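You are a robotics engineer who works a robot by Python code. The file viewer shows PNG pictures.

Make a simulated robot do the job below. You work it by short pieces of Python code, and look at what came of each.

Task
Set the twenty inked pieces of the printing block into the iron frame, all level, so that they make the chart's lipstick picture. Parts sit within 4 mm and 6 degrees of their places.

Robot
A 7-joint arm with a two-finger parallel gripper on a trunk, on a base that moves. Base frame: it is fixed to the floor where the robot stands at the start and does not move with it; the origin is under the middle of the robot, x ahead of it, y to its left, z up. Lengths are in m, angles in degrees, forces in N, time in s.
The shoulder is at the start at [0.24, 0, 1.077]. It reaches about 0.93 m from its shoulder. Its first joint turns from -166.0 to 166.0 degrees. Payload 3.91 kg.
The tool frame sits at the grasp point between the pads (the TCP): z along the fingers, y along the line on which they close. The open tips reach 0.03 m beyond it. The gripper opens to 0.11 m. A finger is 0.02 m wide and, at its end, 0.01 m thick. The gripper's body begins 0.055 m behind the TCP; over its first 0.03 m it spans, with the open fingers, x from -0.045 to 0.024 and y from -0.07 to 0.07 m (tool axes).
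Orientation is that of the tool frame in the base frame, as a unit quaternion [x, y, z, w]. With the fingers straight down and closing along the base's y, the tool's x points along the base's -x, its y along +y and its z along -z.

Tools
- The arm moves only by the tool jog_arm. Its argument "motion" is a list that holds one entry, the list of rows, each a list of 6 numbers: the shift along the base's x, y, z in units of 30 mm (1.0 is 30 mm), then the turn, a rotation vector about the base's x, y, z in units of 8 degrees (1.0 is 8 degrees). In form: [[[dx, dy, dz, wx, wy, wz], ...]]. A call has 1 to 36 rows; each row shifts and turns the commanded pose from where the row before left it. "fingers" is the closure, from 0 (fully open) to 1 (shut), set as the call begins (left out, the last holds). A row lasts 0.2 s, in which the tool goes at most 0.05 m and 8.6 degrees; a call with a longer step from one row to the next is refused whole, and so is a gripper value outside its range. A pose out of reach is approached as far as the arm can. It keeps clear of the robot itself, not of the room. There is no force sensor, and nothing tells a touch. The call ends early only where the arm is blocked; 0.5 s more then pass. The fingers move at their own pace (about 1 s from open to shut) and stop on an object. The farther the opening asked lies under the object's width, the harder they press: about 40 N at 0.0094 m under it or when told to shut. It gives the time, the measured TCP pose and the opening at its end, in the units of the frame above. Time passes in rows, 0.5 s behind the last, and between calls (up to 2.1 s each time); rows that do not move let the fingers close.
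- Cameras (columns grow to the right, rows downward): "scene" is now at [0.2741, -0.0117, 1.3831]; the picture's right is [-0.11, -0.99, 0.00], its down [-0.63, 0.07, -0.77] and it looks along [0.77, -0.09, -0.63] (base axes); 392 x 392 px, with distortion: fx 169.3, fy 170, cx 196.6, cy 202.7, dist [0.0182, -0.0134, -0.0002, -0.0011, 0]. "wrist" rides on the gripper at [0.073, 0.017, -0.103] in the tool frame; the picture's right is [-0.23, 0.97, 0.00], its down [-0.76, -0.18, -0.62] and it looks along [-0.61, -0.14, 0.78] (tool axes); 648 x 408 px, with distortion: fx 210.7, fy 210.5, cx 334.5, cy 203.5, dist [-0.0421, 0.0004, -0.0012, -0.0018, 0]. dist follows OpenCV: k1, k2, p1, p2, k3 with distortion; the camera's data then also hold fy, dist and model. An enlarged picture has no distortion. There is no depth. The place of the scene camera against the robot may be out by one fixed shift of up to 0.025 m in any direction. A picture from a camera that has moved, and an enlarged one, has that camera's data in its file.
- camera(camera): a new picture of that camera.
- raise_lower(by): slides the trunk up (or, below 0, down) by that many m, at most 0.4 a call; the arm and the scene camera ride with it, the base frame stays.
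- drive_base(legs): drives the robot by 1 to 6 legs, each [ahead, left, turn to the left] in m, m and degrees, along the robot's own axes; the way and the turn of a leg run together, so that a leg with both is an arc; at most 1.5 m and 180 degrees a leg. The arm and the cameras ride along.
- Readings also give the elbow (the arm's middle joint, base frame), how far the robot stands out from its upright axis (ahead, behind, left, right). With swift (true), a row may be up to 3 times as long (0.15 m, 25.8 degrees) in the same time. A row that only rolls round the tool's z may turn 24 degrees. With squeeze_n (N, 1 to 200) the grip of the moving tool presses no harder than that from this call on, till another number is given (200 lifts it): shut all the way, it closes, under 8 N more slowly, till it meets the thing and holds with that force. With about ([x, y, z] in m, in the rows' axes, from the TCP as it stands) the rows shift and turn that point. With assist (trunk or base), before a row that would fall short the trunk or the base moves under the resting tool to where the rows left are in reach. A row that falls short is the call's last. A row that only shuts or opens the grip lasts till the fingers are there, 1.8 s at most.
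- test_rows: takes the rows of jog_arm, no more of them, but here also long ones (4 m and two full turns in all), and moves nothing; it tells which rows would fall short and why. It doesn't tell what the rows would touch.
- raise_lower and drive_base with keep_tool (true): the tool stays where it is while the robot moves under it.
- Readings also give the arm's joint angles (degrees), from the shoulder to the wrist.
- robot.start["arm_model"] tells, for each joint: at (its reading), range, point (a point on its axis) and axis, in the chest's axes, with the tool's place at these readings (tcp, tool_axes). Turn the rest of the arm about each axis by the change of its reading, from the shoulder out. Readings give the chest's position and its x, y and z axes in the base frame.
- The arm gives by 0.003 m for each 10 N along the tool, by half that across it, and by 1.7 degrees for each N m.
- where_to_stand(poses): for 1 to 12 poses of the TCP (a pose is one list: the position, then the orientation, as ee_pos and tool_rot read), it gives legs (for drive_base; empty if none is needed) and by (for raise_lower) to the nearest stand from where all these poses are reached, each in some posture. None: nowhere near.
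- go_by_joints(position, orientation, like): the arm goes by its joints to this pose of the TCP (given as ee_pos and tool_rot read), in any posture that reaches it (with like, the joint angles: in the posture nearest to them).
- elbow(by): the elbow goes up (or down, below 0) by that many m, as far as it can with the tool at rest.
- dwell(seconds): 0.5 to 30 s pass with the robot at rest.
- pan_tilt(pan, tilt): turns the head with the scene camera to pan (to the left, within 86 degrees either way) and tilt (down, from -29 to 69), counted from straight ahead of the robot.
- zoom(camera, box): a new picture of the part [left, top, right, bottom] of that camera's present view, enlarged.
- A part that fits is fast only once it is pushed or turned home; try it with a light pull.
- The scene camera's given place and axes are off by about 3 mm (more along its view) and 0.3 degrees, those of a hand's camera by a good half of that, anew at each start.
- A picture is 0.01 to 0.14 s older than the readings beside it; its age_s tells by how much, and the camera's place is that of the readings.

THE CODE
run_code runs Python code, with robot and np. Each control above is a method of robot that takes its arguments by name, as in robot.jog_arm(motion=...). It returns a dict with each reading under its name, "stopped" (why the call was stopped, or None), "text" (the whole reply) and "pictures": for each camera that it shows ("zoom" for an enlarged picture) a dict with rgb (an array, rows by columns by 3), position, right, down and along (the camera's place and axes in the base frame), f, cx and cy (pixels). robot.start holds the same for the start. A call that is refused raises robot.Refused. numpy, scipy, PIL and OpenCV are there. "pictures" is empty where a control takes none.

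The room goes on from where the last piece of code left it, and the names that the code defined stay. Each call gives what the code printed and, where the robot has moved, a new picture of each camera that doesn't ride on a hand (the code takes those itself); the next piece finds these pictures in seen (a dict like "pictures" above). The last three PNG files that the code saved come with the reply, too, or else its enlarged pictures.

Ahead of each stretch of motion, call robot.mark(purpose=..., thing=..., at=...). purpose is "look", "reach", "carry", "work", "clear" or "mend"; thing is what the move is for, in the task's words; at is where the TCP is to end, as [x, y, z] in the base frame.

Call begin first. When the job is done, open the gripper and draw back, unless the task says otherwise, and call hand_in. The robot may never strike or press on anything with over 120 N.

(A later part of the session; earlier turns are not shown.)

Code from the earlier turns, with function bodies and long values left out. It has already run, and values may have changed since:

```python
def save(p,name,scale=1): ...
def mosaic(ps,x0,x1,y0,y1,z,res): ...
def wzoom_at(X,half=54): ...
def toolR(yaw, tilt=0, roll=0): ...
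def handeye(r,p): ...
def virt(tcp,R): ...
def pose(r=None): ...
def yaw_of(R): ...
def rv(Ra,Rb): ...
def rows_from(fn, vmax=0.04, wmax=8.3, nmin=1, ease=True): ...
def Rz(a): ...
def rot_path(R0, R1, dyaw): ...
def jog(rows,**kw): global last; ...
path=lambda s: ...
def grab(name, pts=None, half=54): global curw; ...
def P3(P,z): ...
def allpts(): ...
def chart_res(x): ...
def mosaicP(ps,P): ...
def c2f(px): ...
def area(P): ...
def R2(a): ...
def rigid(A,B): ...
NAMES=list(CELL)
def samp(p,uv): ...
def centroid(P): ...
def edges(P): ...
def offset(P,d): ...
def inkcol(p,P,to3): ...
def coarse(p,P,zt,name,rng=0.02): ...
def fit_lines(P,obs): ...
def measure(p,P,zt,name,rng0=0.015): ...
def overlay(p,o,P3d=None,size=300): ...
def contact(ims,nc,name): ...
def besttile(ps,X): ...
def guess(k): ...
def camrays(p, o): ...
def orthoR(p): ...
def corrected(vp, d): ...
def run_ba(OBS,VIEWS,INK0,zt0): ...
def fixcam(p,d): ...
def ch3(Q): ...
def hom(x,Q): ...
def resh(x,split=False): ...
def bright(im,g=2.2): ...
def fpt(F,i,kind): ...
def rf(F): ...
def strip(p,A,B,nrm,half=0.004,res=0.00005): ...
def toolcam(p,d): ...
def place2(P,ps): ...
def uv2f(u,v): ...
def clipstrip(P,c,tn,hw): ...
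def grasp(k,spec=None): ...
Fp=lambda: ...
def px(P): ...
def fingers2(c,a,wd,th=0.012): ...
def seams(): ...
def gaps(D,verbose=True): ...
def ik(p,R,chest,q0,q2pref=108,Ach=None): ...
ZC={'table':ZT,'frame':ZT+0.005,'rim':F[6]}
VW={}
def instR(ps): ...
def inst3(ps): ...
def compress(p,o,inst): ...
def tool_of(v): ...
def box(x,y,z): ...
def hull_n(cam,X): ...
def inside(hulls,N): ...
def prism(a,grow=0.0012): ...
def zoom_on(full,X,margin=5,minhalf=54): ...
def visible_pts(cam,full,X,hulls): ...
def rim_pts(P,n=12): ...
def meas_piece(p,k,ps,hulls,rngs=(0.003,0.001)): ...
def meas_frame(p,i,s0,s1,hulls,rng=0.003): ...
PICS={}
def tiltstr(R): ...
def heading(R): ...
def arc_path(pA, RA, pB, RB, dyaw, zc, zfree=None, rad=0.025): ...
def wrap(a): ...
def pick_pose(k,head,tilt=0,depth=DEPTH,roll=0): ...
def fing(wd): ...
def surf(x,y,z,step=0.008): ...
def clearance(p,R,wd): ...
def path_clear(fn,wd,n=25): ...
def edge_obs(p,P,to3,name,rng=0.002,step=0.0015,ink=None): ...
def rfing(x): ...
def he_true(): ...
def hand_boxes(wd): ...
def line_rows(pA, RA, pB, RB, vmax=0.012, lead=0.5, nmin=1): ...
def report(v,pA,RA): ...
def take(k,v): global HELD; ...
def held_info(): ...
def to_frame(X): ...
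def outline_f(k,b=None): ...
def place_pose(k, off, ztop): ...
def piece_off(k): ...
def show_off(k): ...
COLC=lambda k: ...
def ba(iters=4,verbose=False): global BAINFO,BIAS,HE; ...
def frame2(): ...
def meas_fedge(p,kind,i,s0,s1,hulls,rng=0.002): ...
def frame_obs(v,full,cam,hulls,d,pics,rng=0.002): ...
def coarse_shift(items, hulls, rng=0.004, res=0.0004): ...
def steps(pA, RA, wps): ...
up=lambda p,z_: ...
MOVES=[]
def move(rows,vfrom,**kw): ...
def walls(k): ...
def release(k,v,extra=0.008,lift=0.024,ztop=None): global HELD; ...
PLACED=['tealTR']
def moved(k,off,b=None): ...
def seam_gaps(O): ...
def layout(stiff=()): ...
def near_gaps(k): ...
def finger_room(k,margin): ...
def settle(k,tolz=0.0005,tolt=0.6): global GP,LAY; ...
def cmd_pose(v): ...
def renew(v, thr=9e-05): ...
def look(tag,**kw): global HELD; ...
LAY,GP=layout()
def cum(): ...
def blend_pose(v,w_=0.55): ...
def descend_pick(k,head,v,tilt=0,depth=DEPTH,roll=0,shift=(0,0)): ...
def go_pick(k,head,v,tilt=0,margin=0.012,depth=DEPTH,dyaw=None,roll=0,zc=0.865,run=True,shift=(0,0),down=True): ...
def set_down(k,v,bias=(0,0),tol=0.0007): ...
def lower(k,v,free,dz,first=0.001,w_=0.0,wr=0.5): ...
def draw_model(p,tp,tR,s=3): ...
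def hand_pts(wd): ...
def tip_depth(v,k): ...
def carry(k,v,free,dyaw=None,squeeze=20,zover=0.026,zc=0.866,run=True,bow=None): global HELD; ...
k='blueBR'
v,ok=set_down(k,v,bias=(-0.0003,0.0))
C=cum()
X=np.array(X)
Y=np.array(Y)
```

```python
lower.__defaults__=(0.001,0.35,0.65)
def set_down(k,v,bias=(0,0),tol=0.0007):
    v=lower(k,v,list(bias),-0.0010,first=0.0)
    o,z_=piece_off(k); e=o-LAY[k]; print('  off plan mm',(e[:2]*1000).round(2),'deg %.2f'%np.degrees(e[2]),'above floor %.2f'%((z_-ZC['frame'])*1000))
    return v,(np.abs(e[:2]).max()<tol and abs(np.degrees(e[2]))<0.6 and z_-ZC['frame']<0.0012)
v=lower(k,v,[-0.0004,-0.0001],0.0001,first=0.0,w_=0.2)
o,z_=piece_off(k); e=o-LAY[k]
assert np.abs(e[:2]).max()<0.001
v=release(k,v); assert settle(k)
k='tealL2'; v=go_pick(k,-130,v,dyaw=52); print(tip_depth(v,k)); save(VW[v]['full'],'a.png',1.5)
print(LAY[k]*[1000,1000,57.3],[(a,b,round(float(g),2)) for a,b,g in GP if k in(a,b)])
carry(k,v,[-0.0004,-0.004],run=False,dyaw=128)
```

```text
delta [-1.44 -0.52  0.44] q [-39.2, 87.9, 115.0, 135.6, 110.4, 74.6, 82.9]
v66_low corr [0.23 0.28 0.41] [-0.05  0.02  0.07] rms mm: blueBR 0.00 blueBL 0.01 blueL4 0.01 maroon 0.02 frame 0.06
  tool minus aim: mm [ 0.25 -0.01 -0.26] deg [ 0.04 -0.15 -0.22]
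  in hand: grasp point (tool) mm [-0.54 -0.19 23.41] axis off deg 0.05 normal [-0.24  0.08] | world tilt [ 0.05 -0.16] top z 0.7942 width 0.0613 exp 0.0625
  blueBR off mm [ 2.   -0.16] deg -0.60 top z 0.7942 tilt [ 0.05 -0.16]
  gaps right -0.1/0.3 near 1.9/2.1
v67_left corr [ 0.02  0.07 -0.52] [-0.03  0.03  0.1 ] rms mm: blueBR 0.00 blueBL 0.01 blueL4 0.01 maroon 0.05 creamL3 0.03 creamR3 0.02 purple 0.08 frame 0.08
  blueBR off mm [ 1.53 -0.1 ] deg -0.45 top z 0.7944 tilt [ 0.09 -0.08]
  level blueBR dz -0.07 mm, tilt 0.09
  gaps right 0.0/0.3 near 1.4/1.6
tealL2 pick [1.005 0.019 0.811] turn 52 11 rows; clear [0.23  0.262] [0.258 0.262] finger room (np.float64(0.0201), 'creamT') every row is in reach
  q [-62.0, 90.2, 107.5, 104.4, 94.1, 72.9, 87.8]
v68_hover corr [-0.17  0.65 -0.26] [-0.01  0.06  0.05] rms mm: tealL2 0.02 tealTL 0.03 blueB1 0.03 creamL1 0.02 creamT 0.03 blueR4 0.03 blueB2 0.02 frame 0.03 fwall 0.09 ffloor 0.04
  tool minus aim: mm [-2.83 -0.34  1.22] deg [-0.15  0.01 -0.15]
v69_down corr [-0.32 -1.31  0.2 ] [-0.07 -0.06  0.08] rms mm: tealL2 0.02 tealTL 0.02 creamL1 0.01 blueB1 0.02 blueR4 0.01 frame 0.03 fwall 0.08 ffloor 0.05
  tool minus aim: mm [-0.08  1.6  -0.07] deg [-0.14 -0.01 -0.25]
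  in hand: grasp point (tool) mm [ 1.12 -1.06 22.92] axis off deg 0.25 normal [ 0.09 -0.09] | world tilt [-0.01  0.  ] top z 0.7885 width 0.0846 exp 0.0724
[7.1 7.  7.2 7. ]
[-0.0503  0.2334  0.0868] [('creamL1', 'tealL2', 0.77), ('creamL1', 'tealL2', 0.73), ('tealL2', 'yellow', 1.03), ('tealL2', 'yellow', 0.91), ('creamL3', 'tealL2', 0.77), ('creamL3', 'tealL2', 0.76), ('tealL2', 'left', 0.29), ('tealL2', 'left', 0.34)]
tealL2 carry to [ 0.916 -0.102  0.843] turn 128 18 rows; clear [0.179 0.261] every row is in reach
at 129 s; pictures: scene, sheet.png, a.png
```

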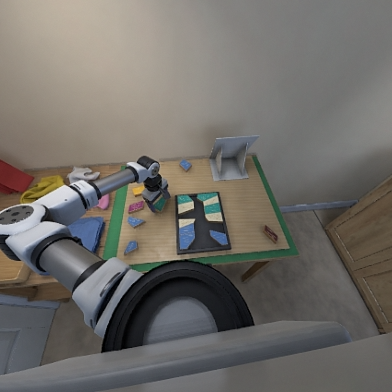

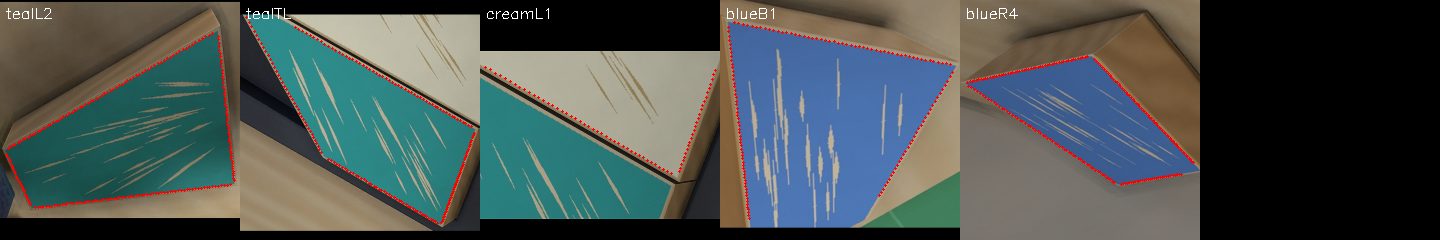

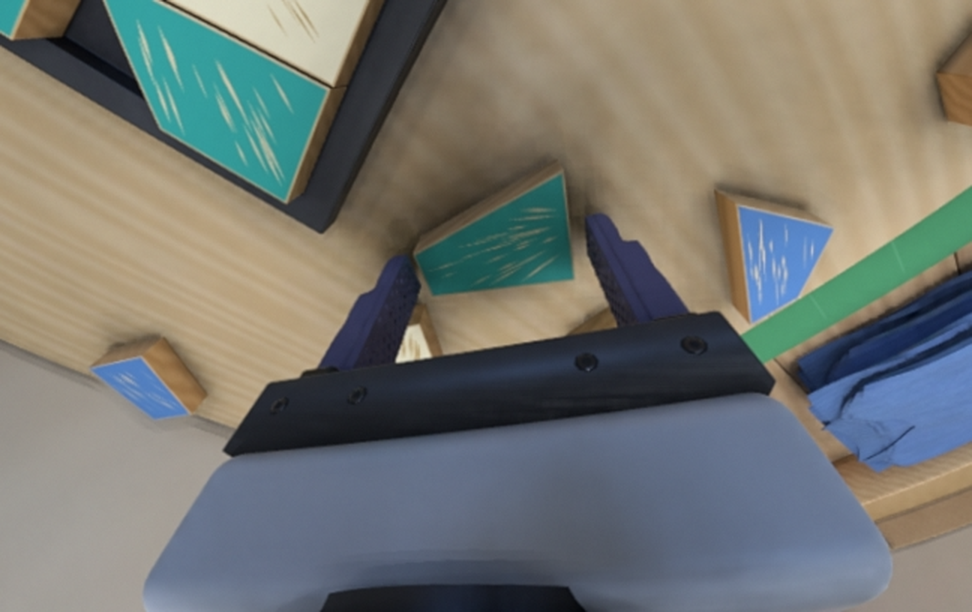

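```python
v=carry(k,v,[0.0006,-0.006],dyaw=128)
v=lower(k,v,[0.0006,-0.006],0.002,w_=0.6)
v,ok=set_down(k,v,bias=(0,0.0001)); print(ok); save(VW[v]['full'],'a.png',1.5)
```

```text
tealL2 carry to [ 0.917 -0.104  0.843] turn 128 18 rows; clear [0.177 0.261] every row is in reach
  q [-57.4, 86.7, 105.3, 123.2, 101.2, 79.3, -64.7] 0.0715
v70_over corr [0.56 0.19 1.15] [-0.04  0.04  0.07] rms mm: tealL2 0.00 creamL1 0.07 tealR2 0.05 tealTL 0.04 creamR3 0.02 creamR1 0.01 blueL4 0.01 creamL3 0.05 blueB1 0.01 frame 0.05 fwall 0.05 ffloor 0.15
  tool minus aim: mm [0.68 1.47 1.15] deg [ 0.12  0.17 -0.3 ]
  in hand: grasp point (tool) mm [ 1.28 -0.16 22.84] axis off deg 0.17 normal [ 0.13 -0.02] | world tilt [0.19 0.21] top z 0.8217 width 0.0715 exp 0.0724
  tealL2 off mm [ 1.25 -4.19] deg -0.29 top z 0.8217 tilt [0.19 0.21]
  gaps creamL1 1.1/0.6 creamL3 2.7/2.2 left 4.8/4.6
  delta [ -0.4   -0.7  -24.57] q [-56.9, 84.8, 108.5, 122.3, 104.9, 77.3, -65.8]
v71_low corr [ 0.52 -0.71 -0.52] [-0.01 -0.    0.03] rms mm: tealL2 0.00 creamL1 0.03 tealR2 0.05 tealTL 0.03 creamR3 0.02 creamR1 0.01 creamL3 0.04 blueB1 0.01 purple 0.01 frame 0.07
  tool minus aim: mm [-0.28 -0.55 -1.05] deg [ 0.11 -0.26  0.1 ]
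  in hand: grasp point (tool) mm [ 1.15 -0.13 23.12] axis off deg 0.12 normal [0.46 0.05] | world tilt [0.2  0.07] top z 0.7951 width 0.0715 exp 0.0724
  tealL2 off mm [ 0.28 -6.31] deg 0.15 top z 0.7951 tilt [0.2  0.07]
  gaps creamL1 2.4/2.5 creamL3 1.6/1.6 left 6.8/6.9
  delta [-0.07  6.7  -1.89] q [-57.7, 84.9, 108.7, 122.2, 104.7, 77.0, -64.9]
v72_low corr [-0.93  0.1   1.41] [0.04 0.08 0.08] rms mm: tealL2 0.00 creamL1 0.01 tealR2 0.05 tealTL 0.02 creamL3 0.02 creamR3 0.01 creamR1 0.02 blueB1 0.01 purple 0.01 frame 0.03
  tool minus aim: mm [ 0.32 -0.86  0.83] deg [0.16 0.16 0.02]
  in hand: grasp point (tool) mm [ 1.19 -0.14 23.04] axis off deg 0.14 normal [0.38 0.03] | world tilt [0.13 0.08] top z 0.7944 width 0.0715 exp 0.0724
  tealL2 off mm [ 0.26 -0.44] deg 0.12 top z 0.7944 tilt [0.13 0.08]
  gaps creamL1 0.7/0.7 creamL3 1.1/1.1 left 1.0/1.0
  off plan mm [ 0.31 -0.68] deg 0.04 above floor -0.12
True
at 137 s; pictures: scene, sheet.png, a.png
```

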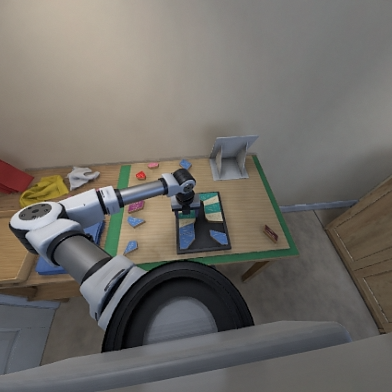

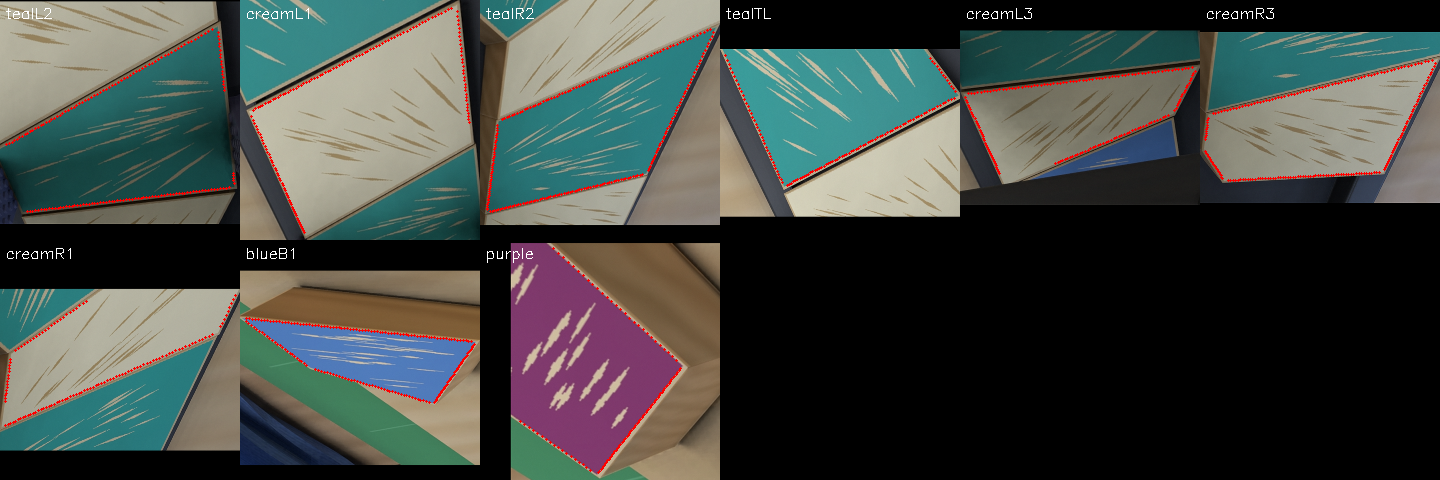

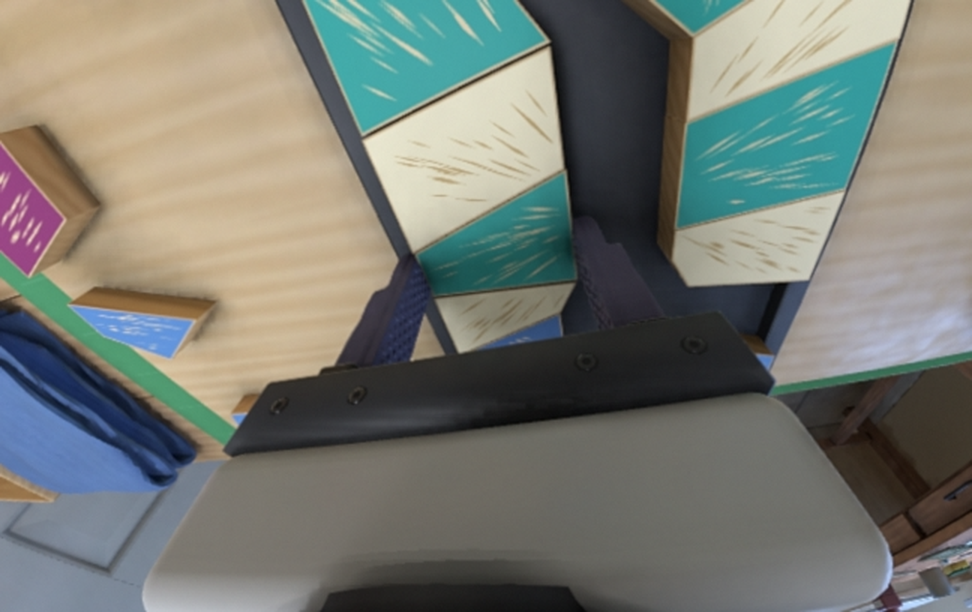

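```python
v=lower(k,v,[0.0,0.0005],0.0001,first=0.0,w_=0.1)
v=release(k,v); assert settle(k)
k='blueR4'
for tl in (12,15,18):
    go_pick(k,-39,v,tilt=tl,run=False)
print(LAY[k]*[1000,1000,57.3],[(a,b,round(float(g),2)) for a,b,g in GP if k in(a,b)]); save(VW[v]['full'],'a.png',1.5)
```

```text
delta [-0.26  1.15  0.25] q [-57.8, 85.0, 108.7, 122.2, 104.8, 77.0, -64.8]
v73_low corr [-0.15  0.35 -0.23] [ 0.05 -0.08  0.05] rms mm: tealL2 0.00 creamL1 0.02 tealR2 0.03 tealTL 0.02 creamL3 0.02 creamR3 0.01 creamR1 0.01 blueB1 0.01 purple 0.01 frame 0.07
  tool minus aim: mm [ 0.5  -0.55 -0.17] deg [0.11 0.06 0.08]
  in hand: grasp point (tool) mm [ 1.19 -0.13 23.04] axis off deg 0.13 normal [0.39 0.03] | world tilt [0.12 0.08] top z 0.7944 width 0.0715 exp 0.0724
  tealL2 off mm [0.44 0.24] deg 0.16 top z 0.7944 tilt [0.12 0.08]
  gaps creamL1 0.3/0.4 creamL3 1.2/1.3 left 0.3/0.3
v74_left corr [-0.21 -0.6   0.33] [ 0.01 -0.06  0.02] rms mm: tealL2 0.01 creamL1 0.02 creamL3 0.02 tealR2 0.03 creamR3 0.02 tealTL 0.02 creamR1 0.01 blueL4 0.03 blueB1 0.02 frame 0.06 fwall 0.08 ffloor 0.10
  tealL2 off mm [0.43 0.32] deg 0.15 top z 0.7944 tilt [0.09 0.18]
  level tealL2 dz -0.11 mm, tilt 0.18
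  gaps creamL1 0.2/0.4 creamL3 1.2/1.3 left 0.2/0.3
blueR4 pick [ 1.242 -0.119  0.812] turn -37 11 rows; clear [0.081 0.023] [0.091 0.023] finger room (np.float64(0.1013), 'pink') every row is in reach
blueR4 pick [ 1.241 -0.118  0.812] turn -37 11 rows; clear [0.083 0.03 ] [0.094 0.03 ] finger room (np.float64(0.1013), 'pink') every row is in reach
blueR4 pick [ 1.24  -0.117  0.812] turn -37 11 rows; clear [0.085 0.035] [0.097 0.035] finger room (np.float64(0.1013), 'pink') every row is in reach
[ 2.0159 -0.2034 -0.3776] [('blueR4', 'creamR3', 0.96), ('blueR4', 'creamR3', 1.21), ('blueR4', 'maroon', 0.94), ('blueR4', 'maroon', 0.94), ('blueBR', 'blueR4', 1.01), ('blueBR', 'blueR4', 1.08), ('blueR4', 'right', -0.0), ('blueR4', 'right', 0.27)]
at 139 s; pictures: scene, sheet.png, a.png
```

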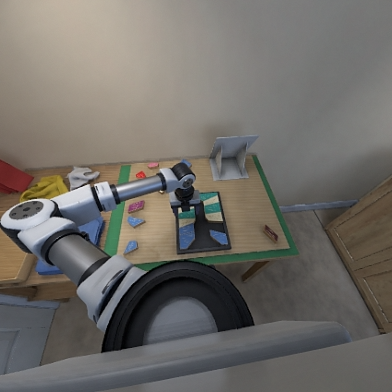

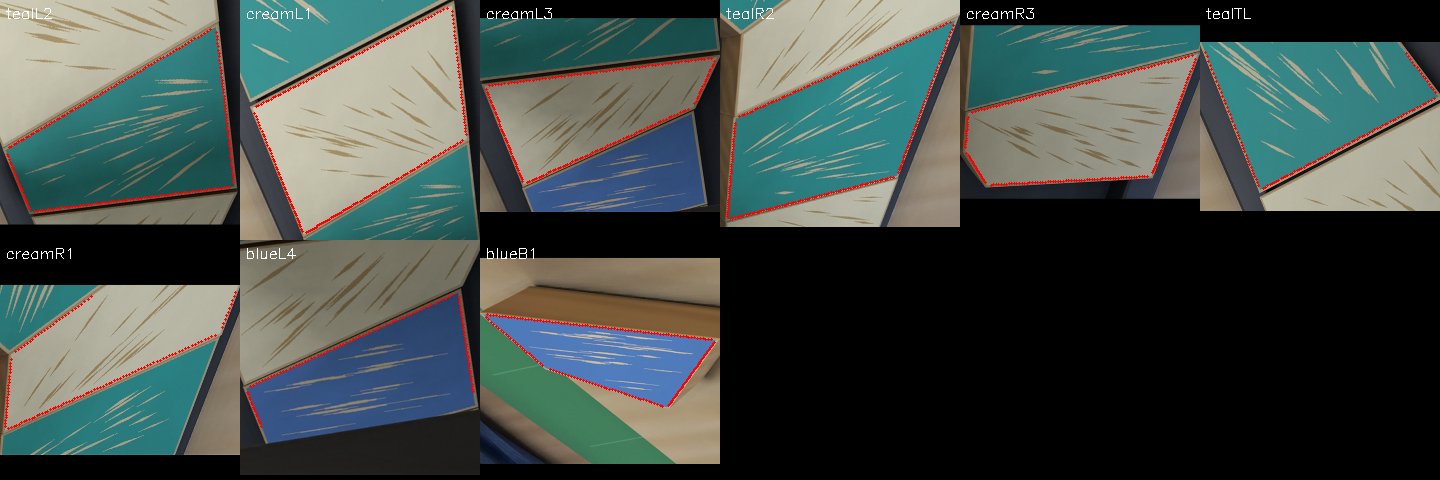

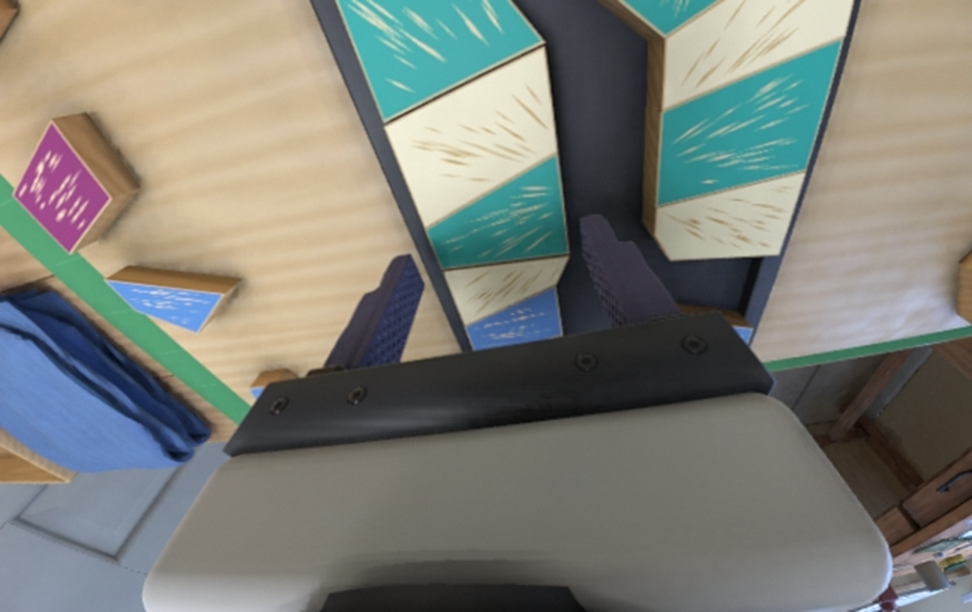

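```python
v=go_pick(k,-39,v,tilt=14); print(tip_depth(v,k)); save(VW[v]['full'],'a.png',1.5)
carry(k,v,[0.0003,0.001],run=False,bow=[-0.008,0.004])
```

```text
blueR4 pick [ 1.241 -0.119  0.812] turn -37 11 rows; clear [0.082 0.028] [0.093 0.028] finger room (np.float64(0.1013), 'pink') every row is in reach
  q [-22.8, 80.9, 94.6, 47.6, 90.2, 67.4, 14.9]
v75_hover corr [-0.1   1.73  0.94] [0.04 0.06 0.04] rms mm: blueR4 0.02 tealTR 0.04 creamR1 0.06 frame 0.20
  tool minus aim: mm [ 1.   -0.65  0.11] deg [ 0.29  0.28 -0.07]
v76_down corr [ 0.2  -0.37  0.47] [-0.02 -0.02 -0.02] rms mm: blueR4 0.01
  tool minus aim: mm [ 0.76 -0.57  1.61] deg [-0.2  -0.14 -0.03]
  in hand: grasp point (tool) mm [-0.74  0.01 25.77] axis off deg 0.02 normal [14.09  0.08] | world tilt [0.01 0.  ] top z 0.7886 width 0.0745 exp 0.0625
[1.4 1.5 6.3 6.4]
blueR4 carry to [ 0.844 -0.217  0.846] turn 37 16 rows; clear [0.048 0.029] every row is in reach
at 142 s; pictures: scene, sheet.png, a.png
```

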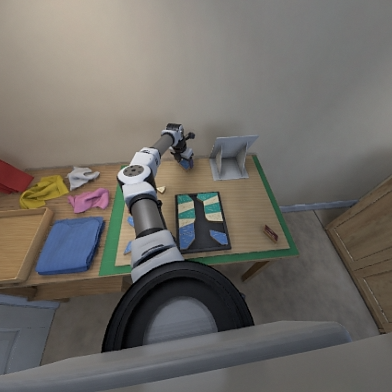

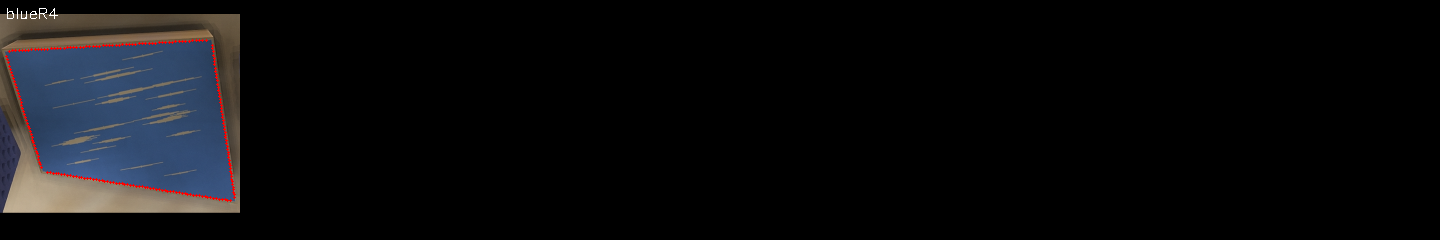

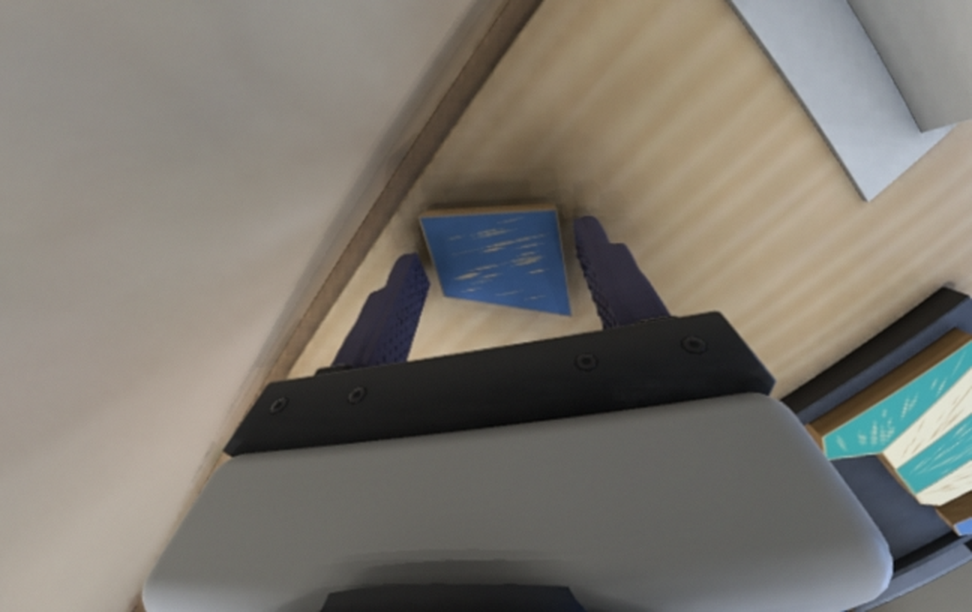

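```python
o=move([[0,0,-0.002/0.03,0,0,0]],v); v=look('down',focus=k); take(k,v); print(tip_depth(v,k))
v=carry(k,v,[0.0003,0.0010],bow=[-0.008,0.004],zover=0.027)
v=lower(k,v,[0.0003,0.0010],0.0215,w_=0.6); save(VW[v]['full'],'a.png',1.5)
```

```text
v77_down corr [-0.  0. -0.] [-0. -0.  0.] rms mm: blueR4 0.01
[3.7 3.7 8.7 8.7]
blueR4 carry to [ 0.843 -0.217  0.844] turn 37 16 rows; clear [0.048 0.028] every row is in reach
  q [-43.7, 81.3, 109.2, 139.4, 124.6, 85.6, -96.9] 0.0616
v78_over corr [ 0.17 -0.85 -0.4 ] [ 0.06 -0.03 -0.02] rms mm: blueR4 0.00 creamR3 0.02 tealR2 0.02 creamL3 0.05 tealL2 0.01 blueL4 0.02 creamL1 0.04 maroon 0.12 blueBL 0.02 frame 0.10
  tool minus aim: mm [-1.87  0.52 -0.69] deg [-0.09  0.25 -0.14]
  in hand: grasp point (tool) mm [ 0.36  0.05 23.13] axis off deg -0.03 normal [14.23  0.18] | world tilt [-0.09 -0.05] top z 0.8214 width 0.0616 exp 0.0624
  blueR4 off mm [0.15 1.05] deg -0.54 top z 0.8214 tilt [-0.09 -0.05]
  gaps creamR3 2.9/3.3 blueBR -1.1/-1.2 right 1.2/1.6
  delta [ 1.11 -0.1  -5.71] q [-43.6, 80.9, 109.8, 138.7, 125.3, 85.4, -97.0]
v79_low corr [-1.39  0.54 -0.64] [ 0.02  0.05 -0.06] rms mm: blueR4 0.00 creamR3 0.08 tealR2 0.03 creamL3 0.03 tealL2 0.02 blueL4 0.03 creamL1 0.03 maroon 0.11 blueBL 0.04 frame 0.09
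  tool minus aim: mm [0.06 0.2  0.12] deg [-0.09  0.02  0.33]
  in hand: grasp point (tool) mm [ 0.37  0.05 23.12] axis off deg -0.03 normal [14.23  0.17] | world tilt [-0.09  0.02] top z 0.8162 width 0.0616 exp 0.0624
  blueR4 off mm [2.37 0.98] deg -0.05 top z 0.8162 tilt [-0.09  0.02]
  gaps creamR3 1.0/0.9 blueBR 0.8/1.2 right 1.3/1.3
at 149 s; pictures: scene, sheet.png, a.png
```

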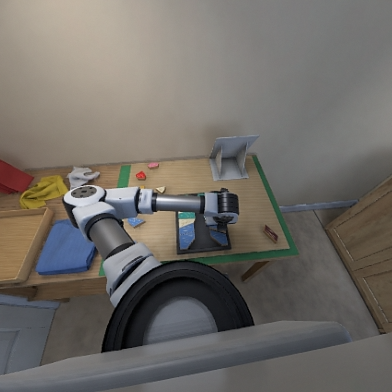

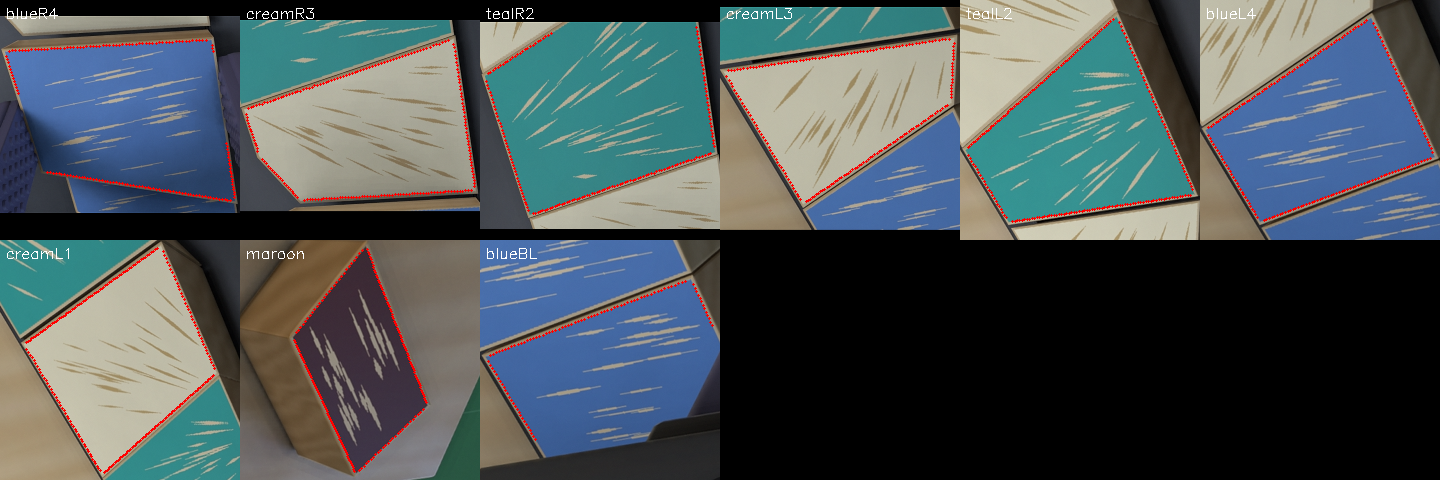

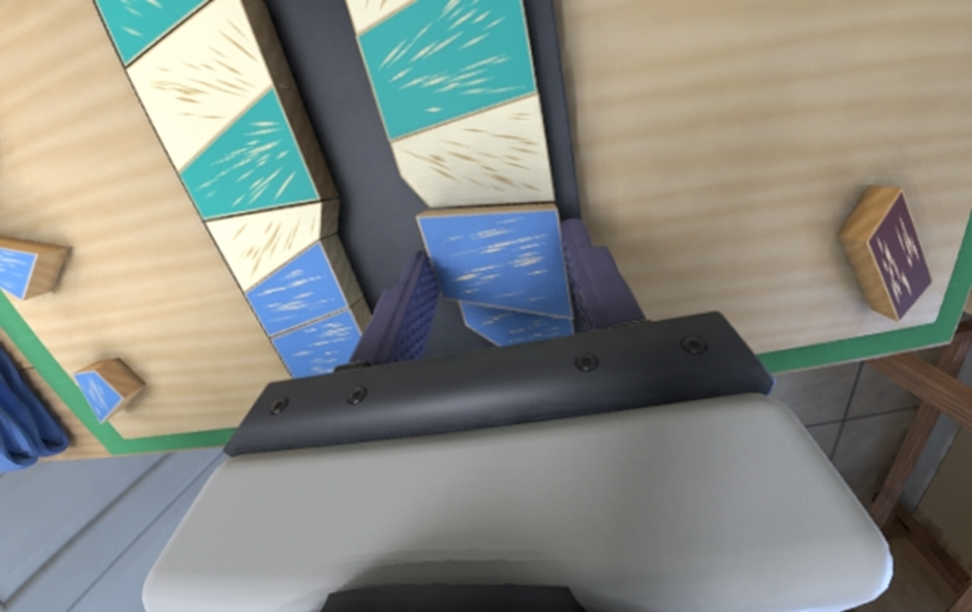

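```python
def insert(k,v,way,w_=0.25,wr=0.6):
    tp=blend_pose(v,w_)[0]; tR=blend_pose(v,wr)[1]
    W=[place_pose(k,LAY[k]+np.r_[f_,0],ZC['frame']+dz) for f_,dz in way]
    o=move(steps(tp,tR,W),v); print('  delta',((W[-1][0]-tp)*1000).round(2),'q',o['joint angles'])
    if way[-1][1]<=0: MOVES[-1]['contact']=True
    v=look('in'); report(v,*W[-1]); held_info(); show_off(k); print('  gaps',near_gaps(k))
    return v
f_=[0.0003,0.0010]
v=insert(k,v,[(f_,0.018),(f_,0.013),(f_,0.007),(f_,0.002),([0,-0.0002],0.0008),([0,-0.0002],-0.001)]); save(VW[v]['full'],'a.png',1.5)
```

```text
delta [ -0.55  -1.3  -22.67] q [-43.0, 79.5, 113.0, 137.0, 128.5, 83.9, -96.8]
v80_in corr [-1.56 -0.32  0.21] [-0.01  0.03 -0.09] rms mm: blueR4 0.00 creamR3 0.05 tealR2 0.02 tealL2 0.01 creamL3 0.02 blueL4 0.02 creamL1 0.02 blueBR 0.02 maroon 0.16 frame 0.12
  tool minus aim: mm [0.46 0.08 1.03] deg [ 0.11  0.01 -0.11]
  in hand: grasp point (tool) mm [ 0.37  0.05 23.11] axis off deg -0.04 normal [14.23  0.18] | world tilt [0.12 0.01] top z 0.7946 width 0.0616 exp 0.0624
  blueR4 off mm [ 2.46 -0.27] deg -0.49 top z 0.7946 tilt [0.12 0.01]
  gaps creamR3 0.5/0.8 blueBR 1.5/1.5 right -0.1/0.3
at 150 s; pictures: scene, sheet.png, a.png
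```

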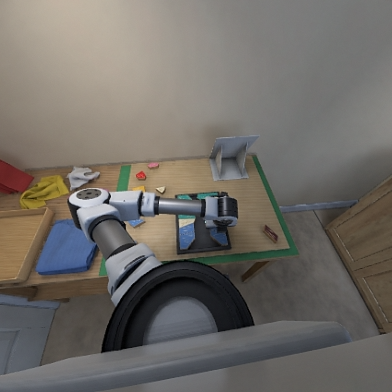

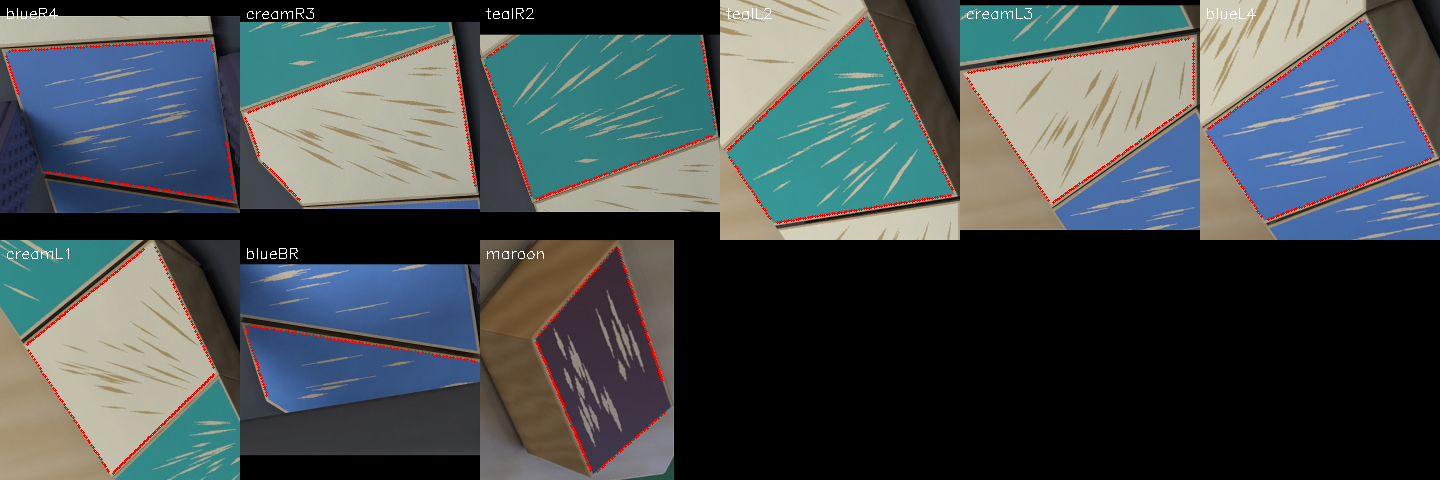

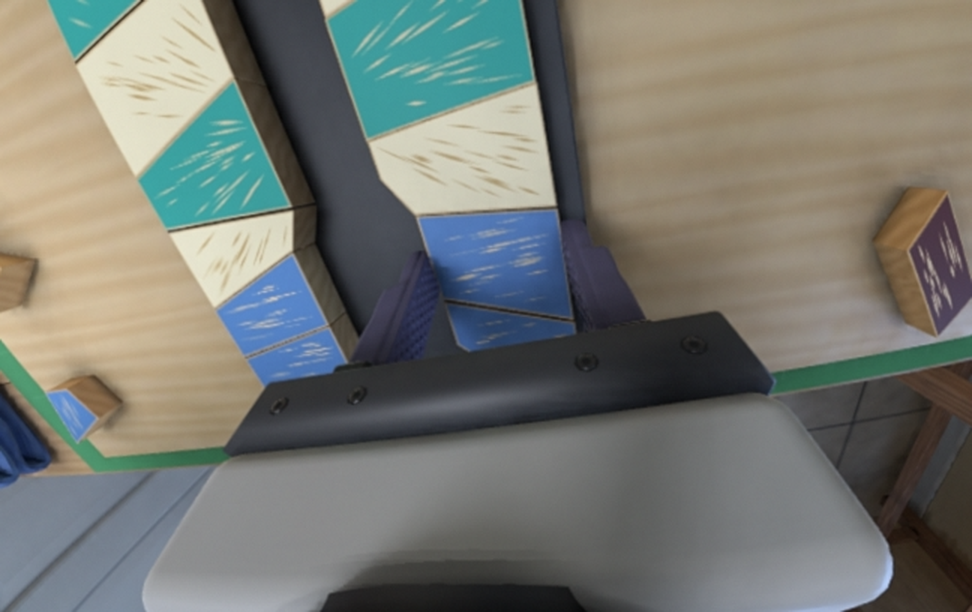

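```python
v=release(k,v); assert settle(k)
def nominal():
    # the layout with all seams equally wide, as the block was cut
    def geo(x): return np.array([g[2] for g in seam_gaps({k:moved(k,x[3*i:3*i+3]*[0.001,0.001,0.03]) for i,k in enumerate(NAMES)})])*1000
    G0=seam_gaps({k:moved(k,np.zeros(3)) for k in NAMES}); isw=np.array([b not in NAMES for a,b,_ in G0])
    g0=geo(np.zeros(60)); J=np.array([(geo(np.eye(60)[i]*0.1)-g0)/0.1 for i in range(60)]).T
    A=np.c_[J,-1.0*~isw,-1.0*isw]; x=np.linalg.lstsq(A,-g0,rcond=None)[0]
    print('seam %.2f wall %.2f rms %.2f'%(x[60],x[61],np.std(A@x+g0)))
    return {k:x[3*i:3*i+3]*[0.001,0.001,0.03] for i,k in enumerate(NAMES)}
NOM=nominal()
for n in PLACED:
    e=piece_off(n)[0]-NOM[n]; print(n,(e[:2]*1000).round(1),round(np.degrees(e[2]),1),end=' | ')
print()
k='blueB2'; v=go_pick(k,-68,v,depth=0.0065); print(tip_depth(v,k)); save(VW[v]['full'],'a.png',1.5)
print(LAY[k]*[1000,1000,57.3],[(a,b,round(float(g),2)) for a,b,g in GP if k in(a,b)])
carry(k,v,[0.001,0.002],run=False,dyaw=109)
```

```text
v81_left corr [ 0.07 -0.55 -0.68] [ 0.03  0.03 -0.  ] rms mm: blueR4 0.01 creamR3 0.05 tealR2 0.02 creamL3 0.02 tealL2 0.02 blueL4 0.02 creamL1 0.02 blueBR 0.02 maroon 0.09 frame 0.08
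  blueR4 off mm [ 2.44 -0.22] deg -0.49 top z 0.7946 tilt [0.14 0.11]
  level blueR4 dz -0.02 mm, tilt 0.14
  gaps creamR3 0.5/0.8 blueBR 1.5/1.5 right -0.0/0.3
seam 0.60 wall 0.73 rms 0.06
tealTR [ 0.6 -0.7] -0.0 | creamR1 [ 1.3 -0.8] -0.0 | tealR2 [ 1.7 -0.4] 0.0 | blueBL [-0.5  0.4] 0.3 | blueL4 [-0.3  0.5] -0.0 | creamL3 [-0.3  0.1] 0.0 | creamR3 [ 2.1 -0.7] -0.0 | tealTL [ 0.6 -0.1] 0.0 | creamL1 [0.1 0.6] 0.1 | blueBR [ 0.8 -0.6] -0.4 | tealL2 [0.4 0.5] 0.1 | blueR4 [ 1.9 -0.6] -0.3 | 
blueB2 pick [0.814 0.137 0.812] turn -66 12 rows; clear [0.238 0.403] [0.431 0.454] finger room (np.float64(0.0446), 'blueB1') every row is in reach
  q [-92.9, 104.8, 118.7, 129.0, 96.5, 58.6, 34.5]
v82_hover corr [-0.87 -1.05 -0.11] [-0.09 -0.01  0.05] rms mm: blueB2 0.02 blueB1 0.02 purple 0.04
  tool minus aim: mm [-1.13 -0.73 -0.74] deg [ 0.12 -0.1  -0.03]
v83_down corr [-0.74  0.06 -0.09] [-0.01  0.02  0.02] rms mm: blueB2 0.02 blueB1 0.03 purple 0.04
  tool minus aim: mm [-0.06 -0.09  0.68] deg [ 0.21 -0.15  0.07]
  in hand: grasp point (tool) mm [-0.   -0.01 24.18] axis off deg -0.07 normal [-0.14 -0.22] | world tilt [-0.    0.01] top z 0.7887 width 0.0526 exp 0.0408
[5.9 5.7 5.9 5.7]
[ 0.6419 -0.7913 -0.1296] [('blueB1', 'blueB2', 1.38), ('blueB1', 'blueB2', 1.34), ('blueB2', 'maroon', 0.82), ('blueB2', 'maroon', 1.02), ('blueB2', 'blueBR', 1.12), ('blueB2', 'blueBR', 0.7), ('blueB2', 'near', 0.4), ('blueB2', 'near', 0.49)]
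blueB2 carry to [ 0.781 -0.181  0.845] turn 109 16 rows; clear [0.29  0.426] every row is in reach
at 155 s; pictures: scene, sheet.png, a.png
```

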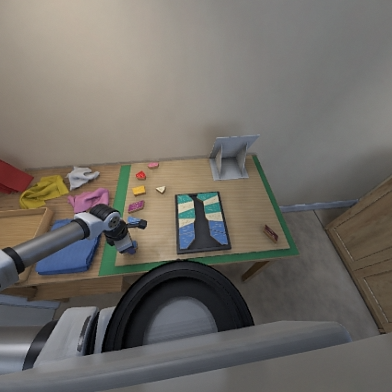

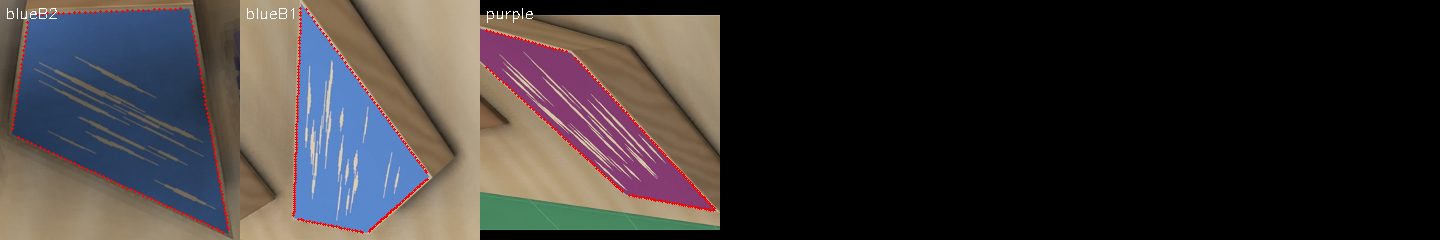

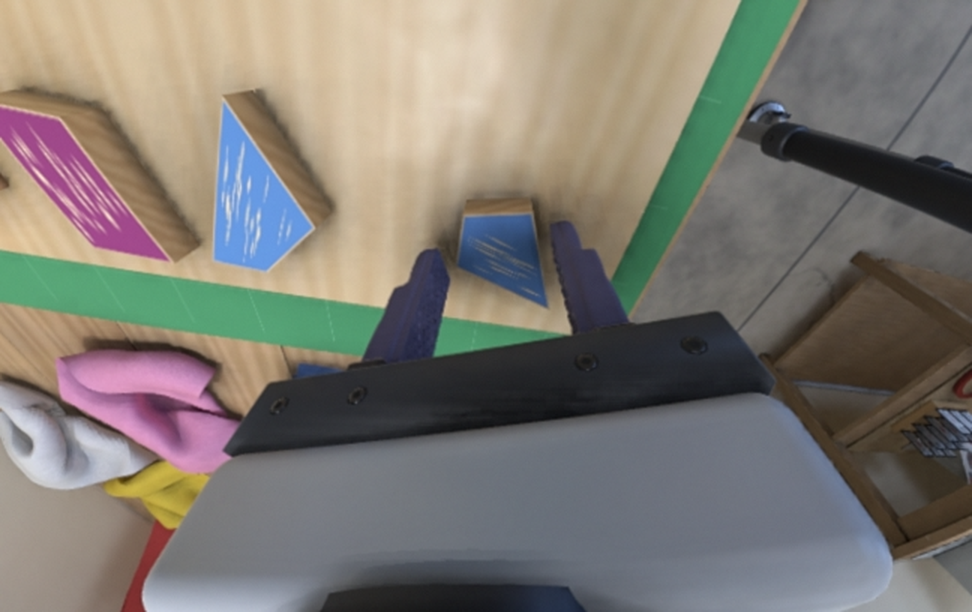

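```python
def grip_depth(v,k): return tip_depth(v,k).max()/1000
v=carry(k,v,[0.0012,0.0025],dyaw=109,zover=0.027)
d=grip_depth(v,k); print('depth',d)
v=lower(k,v,[0.0010,0.0020],d+0.003,w_=0.6)
save(VW[v]['full'],'a.png',1.5)
```

```text
blueB2 carry to [ 0.782 -0.181  0.846] turn 109 16 rows; clear [0.29  0.425] every row is in reach
  q [-50.1, 84.1, 110.1, 143.5, 109.4, 83.2, -135.4] 0.0397
v84_over corr [ 0.12 -0.17  0.35] [-0.03  0.02  0.02] rms mm: blueB2 0.00 blueR4 0.04 blueBL 0.02 creamR3 0.03 blueBR 0.02 blueL4 0.04 frame 0.04 fwall 0.14 ffloor 0.29
  tool minus aim: mm [-1.09  0.11 -0.82] deg [ 0.16  0.08 -0.26]
  in hand: grasp point (tool) mm [-0.03 -0.13 23.96] axis off deg -0.04 normal [-0.06 -0.24] | world tilt [0.1  0.12] top z 0.8210 width 0.0397 exp 0.0408
  blueB2 off mm [0.66 1.83] deg -0.36 top z 0.8210 tilt [0.1  0.12]
  gaps blueBR 3.0/2.8 near 0.2/0.6
depth 0.0062
  delta [  0.2   -0.57 -17.63] q [-49.3, 82.9, 112.6, 142.0, 112.0, 82.2, -135.8]
v85_low corr [ 0.23 -0.41 -0.76] [-0.02 -0.07  0.05] rms mm: blueB2 0.00 blueR4 0.04 blueBL 0.01 creamR3 0.02 blueBR 0.20 blueL4 0.02 frame 0.03 fwall 0.12 ffloor 0.25
  nudged blueBR [ 0.4  -0.08] deg 0.32
  tool minus aim: mm [ 1.18 -1.78  0.58] deg [0.11 0.14 0.21]
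  in hand: grasp point (tool) mm [-0.03 -0.13 23.96] axis off deg -0.05 normal [-0.08 -0.22] | world tilt [0.14 0.14] top z 0.8044 width 0.0397 exp 0.0408
  blueB2 off mm [ 2.83 -0.48] deg 0.07 top z 0.8044 tilt [0.14 0.14]
  gaps blueBR 0.1/-0.2 near 2.7/2.6
at 161 s; pictures: scene, sheet.png, a.png
```

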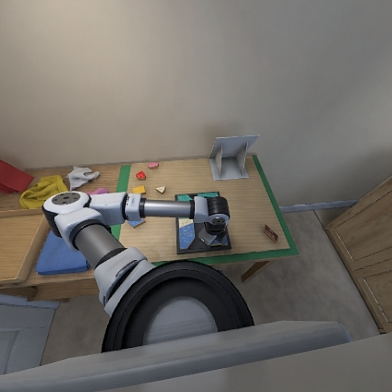

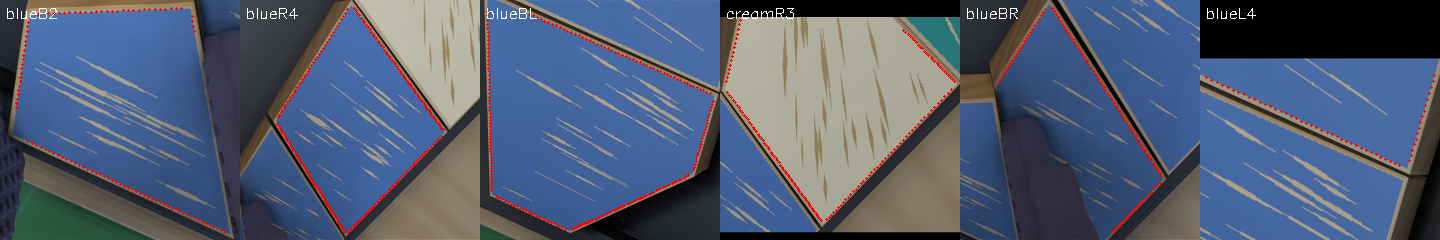

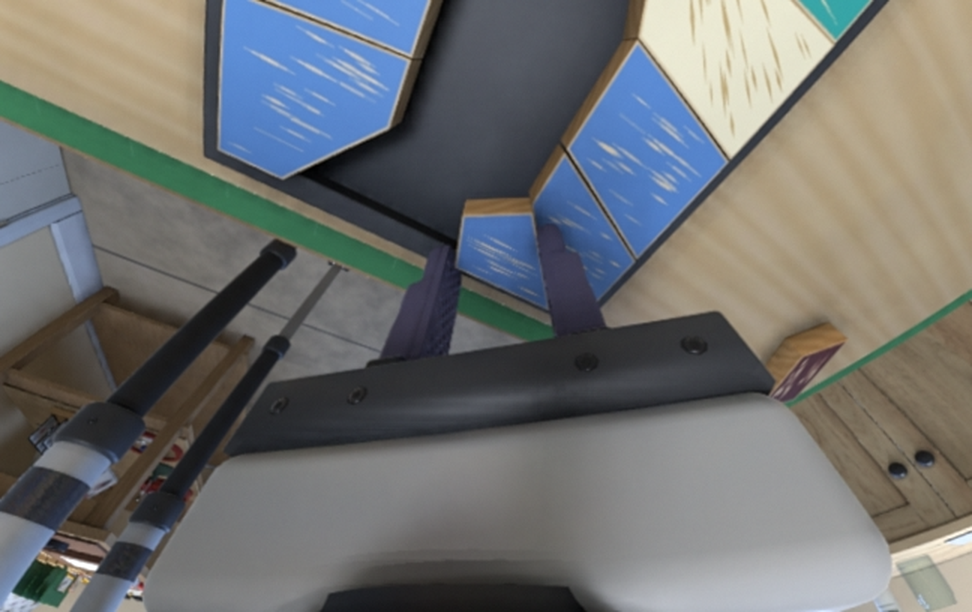

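```python
LAY,GP=layout(); print(LAY[k]*[1000,1000,57.3],[(a,b,round(float(g),2)) for a,b,g in GP if k in(a,b)])
v=lower(k,v,[0.0003,0.0],d+0.0006,first=0.0,w_=0.3); print(tip_depth(v,k))
```

```text
[ 0.6902 -1.0757 -0.0004] [('blueB1', 'blueB2', 1.51), ('blueB1', 'blueB2', 1.54), ('blueB2', 'maroon', 0.86), ('blueB2', 'maroon', 1.02), ('blueB2', 'blueBR', 1.07), ('blueB2', 'blueBR', 0.83), ('blueB2', 'near', 0.5), ('blueB2', 'near', 0.47)]
  delta [-1.74 -0.93 -2.89] q [-49.3, 82.6, 113.3, 142.1, 112.8, 82.1, -136.1]
v86_low corr [-0.17  0.79  0.36] [-0.04 -0.03 -0.01] rms mm: blueB2 0.00 blueR4 0.03 blueBL 0.01 blueBR 0.02 creamR3 0.02 frame 0.03 fwall 0.13 ffloor 0.22
  tool minus aim: mm [-0.53  0.32 -0.27] deg [0.12 0.14 0.07]
  in hand: grasp point (tool) mm [-0.03 -0.13 23.95] axis off deg -0.05 normal [-0.08 -0.23] | world tilt [0.11 0.14] top z 0.8012 width 0.0397 exp 0.0408
  blueB2 off mm [ 0.4  -0.73] deg 0.07 top z 0.8012 tilt [0.11 0.14]
  gaps blueBR 1.6/1.2 near 0.2/0.1
[6.2 5.9 6.2 5.9]
at 162 s; pictures: scene, sheet.png
```

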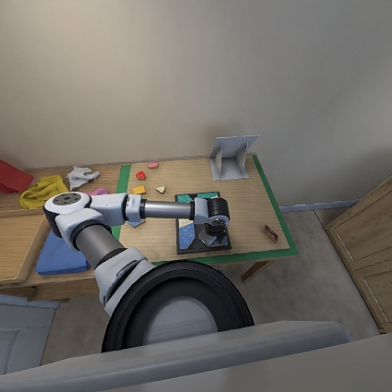

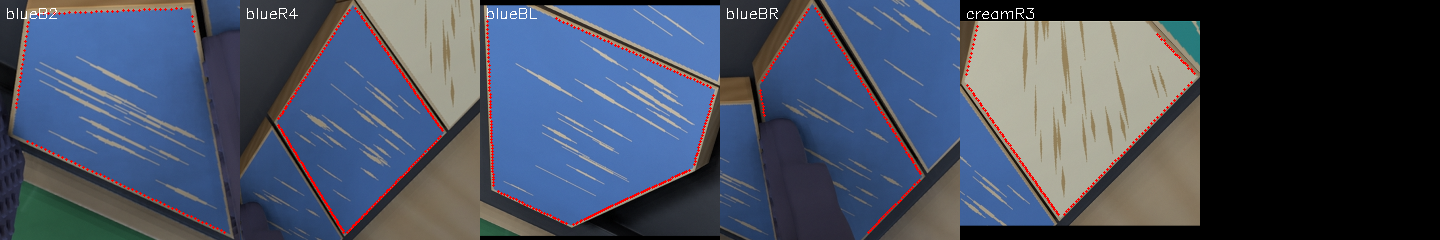

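```python
v=release(k,v,extra=0.006,lift=0.02); print(settle(k)); save(VW[v]['full'],'a.png',1.5); save(PICS[v][0][1],'b.png',2)
```

```text
v87_left corr [ 0.31 -0.62 -0.51] [0.05 0.01 0.05] rms mm: blueB2 0.00 blueR4 0.04 blueBL 0.01 blueBR 0.07 creamR3 0.01 frame 0.06 fwall 0.15 ffloor 0.20
  blueB2 off mm [ 0.57 -0.69] deg -0.04 top z 0.7946 tilt [0.03 0.1 ]
  level blueB2 dz -0.06 mm, tilt 0.10
  gaps blueBR 1.4/1.2 near 0.3/0.4
True
at 164 s; pictures: scene, sheet.png, a.png, b.png
```

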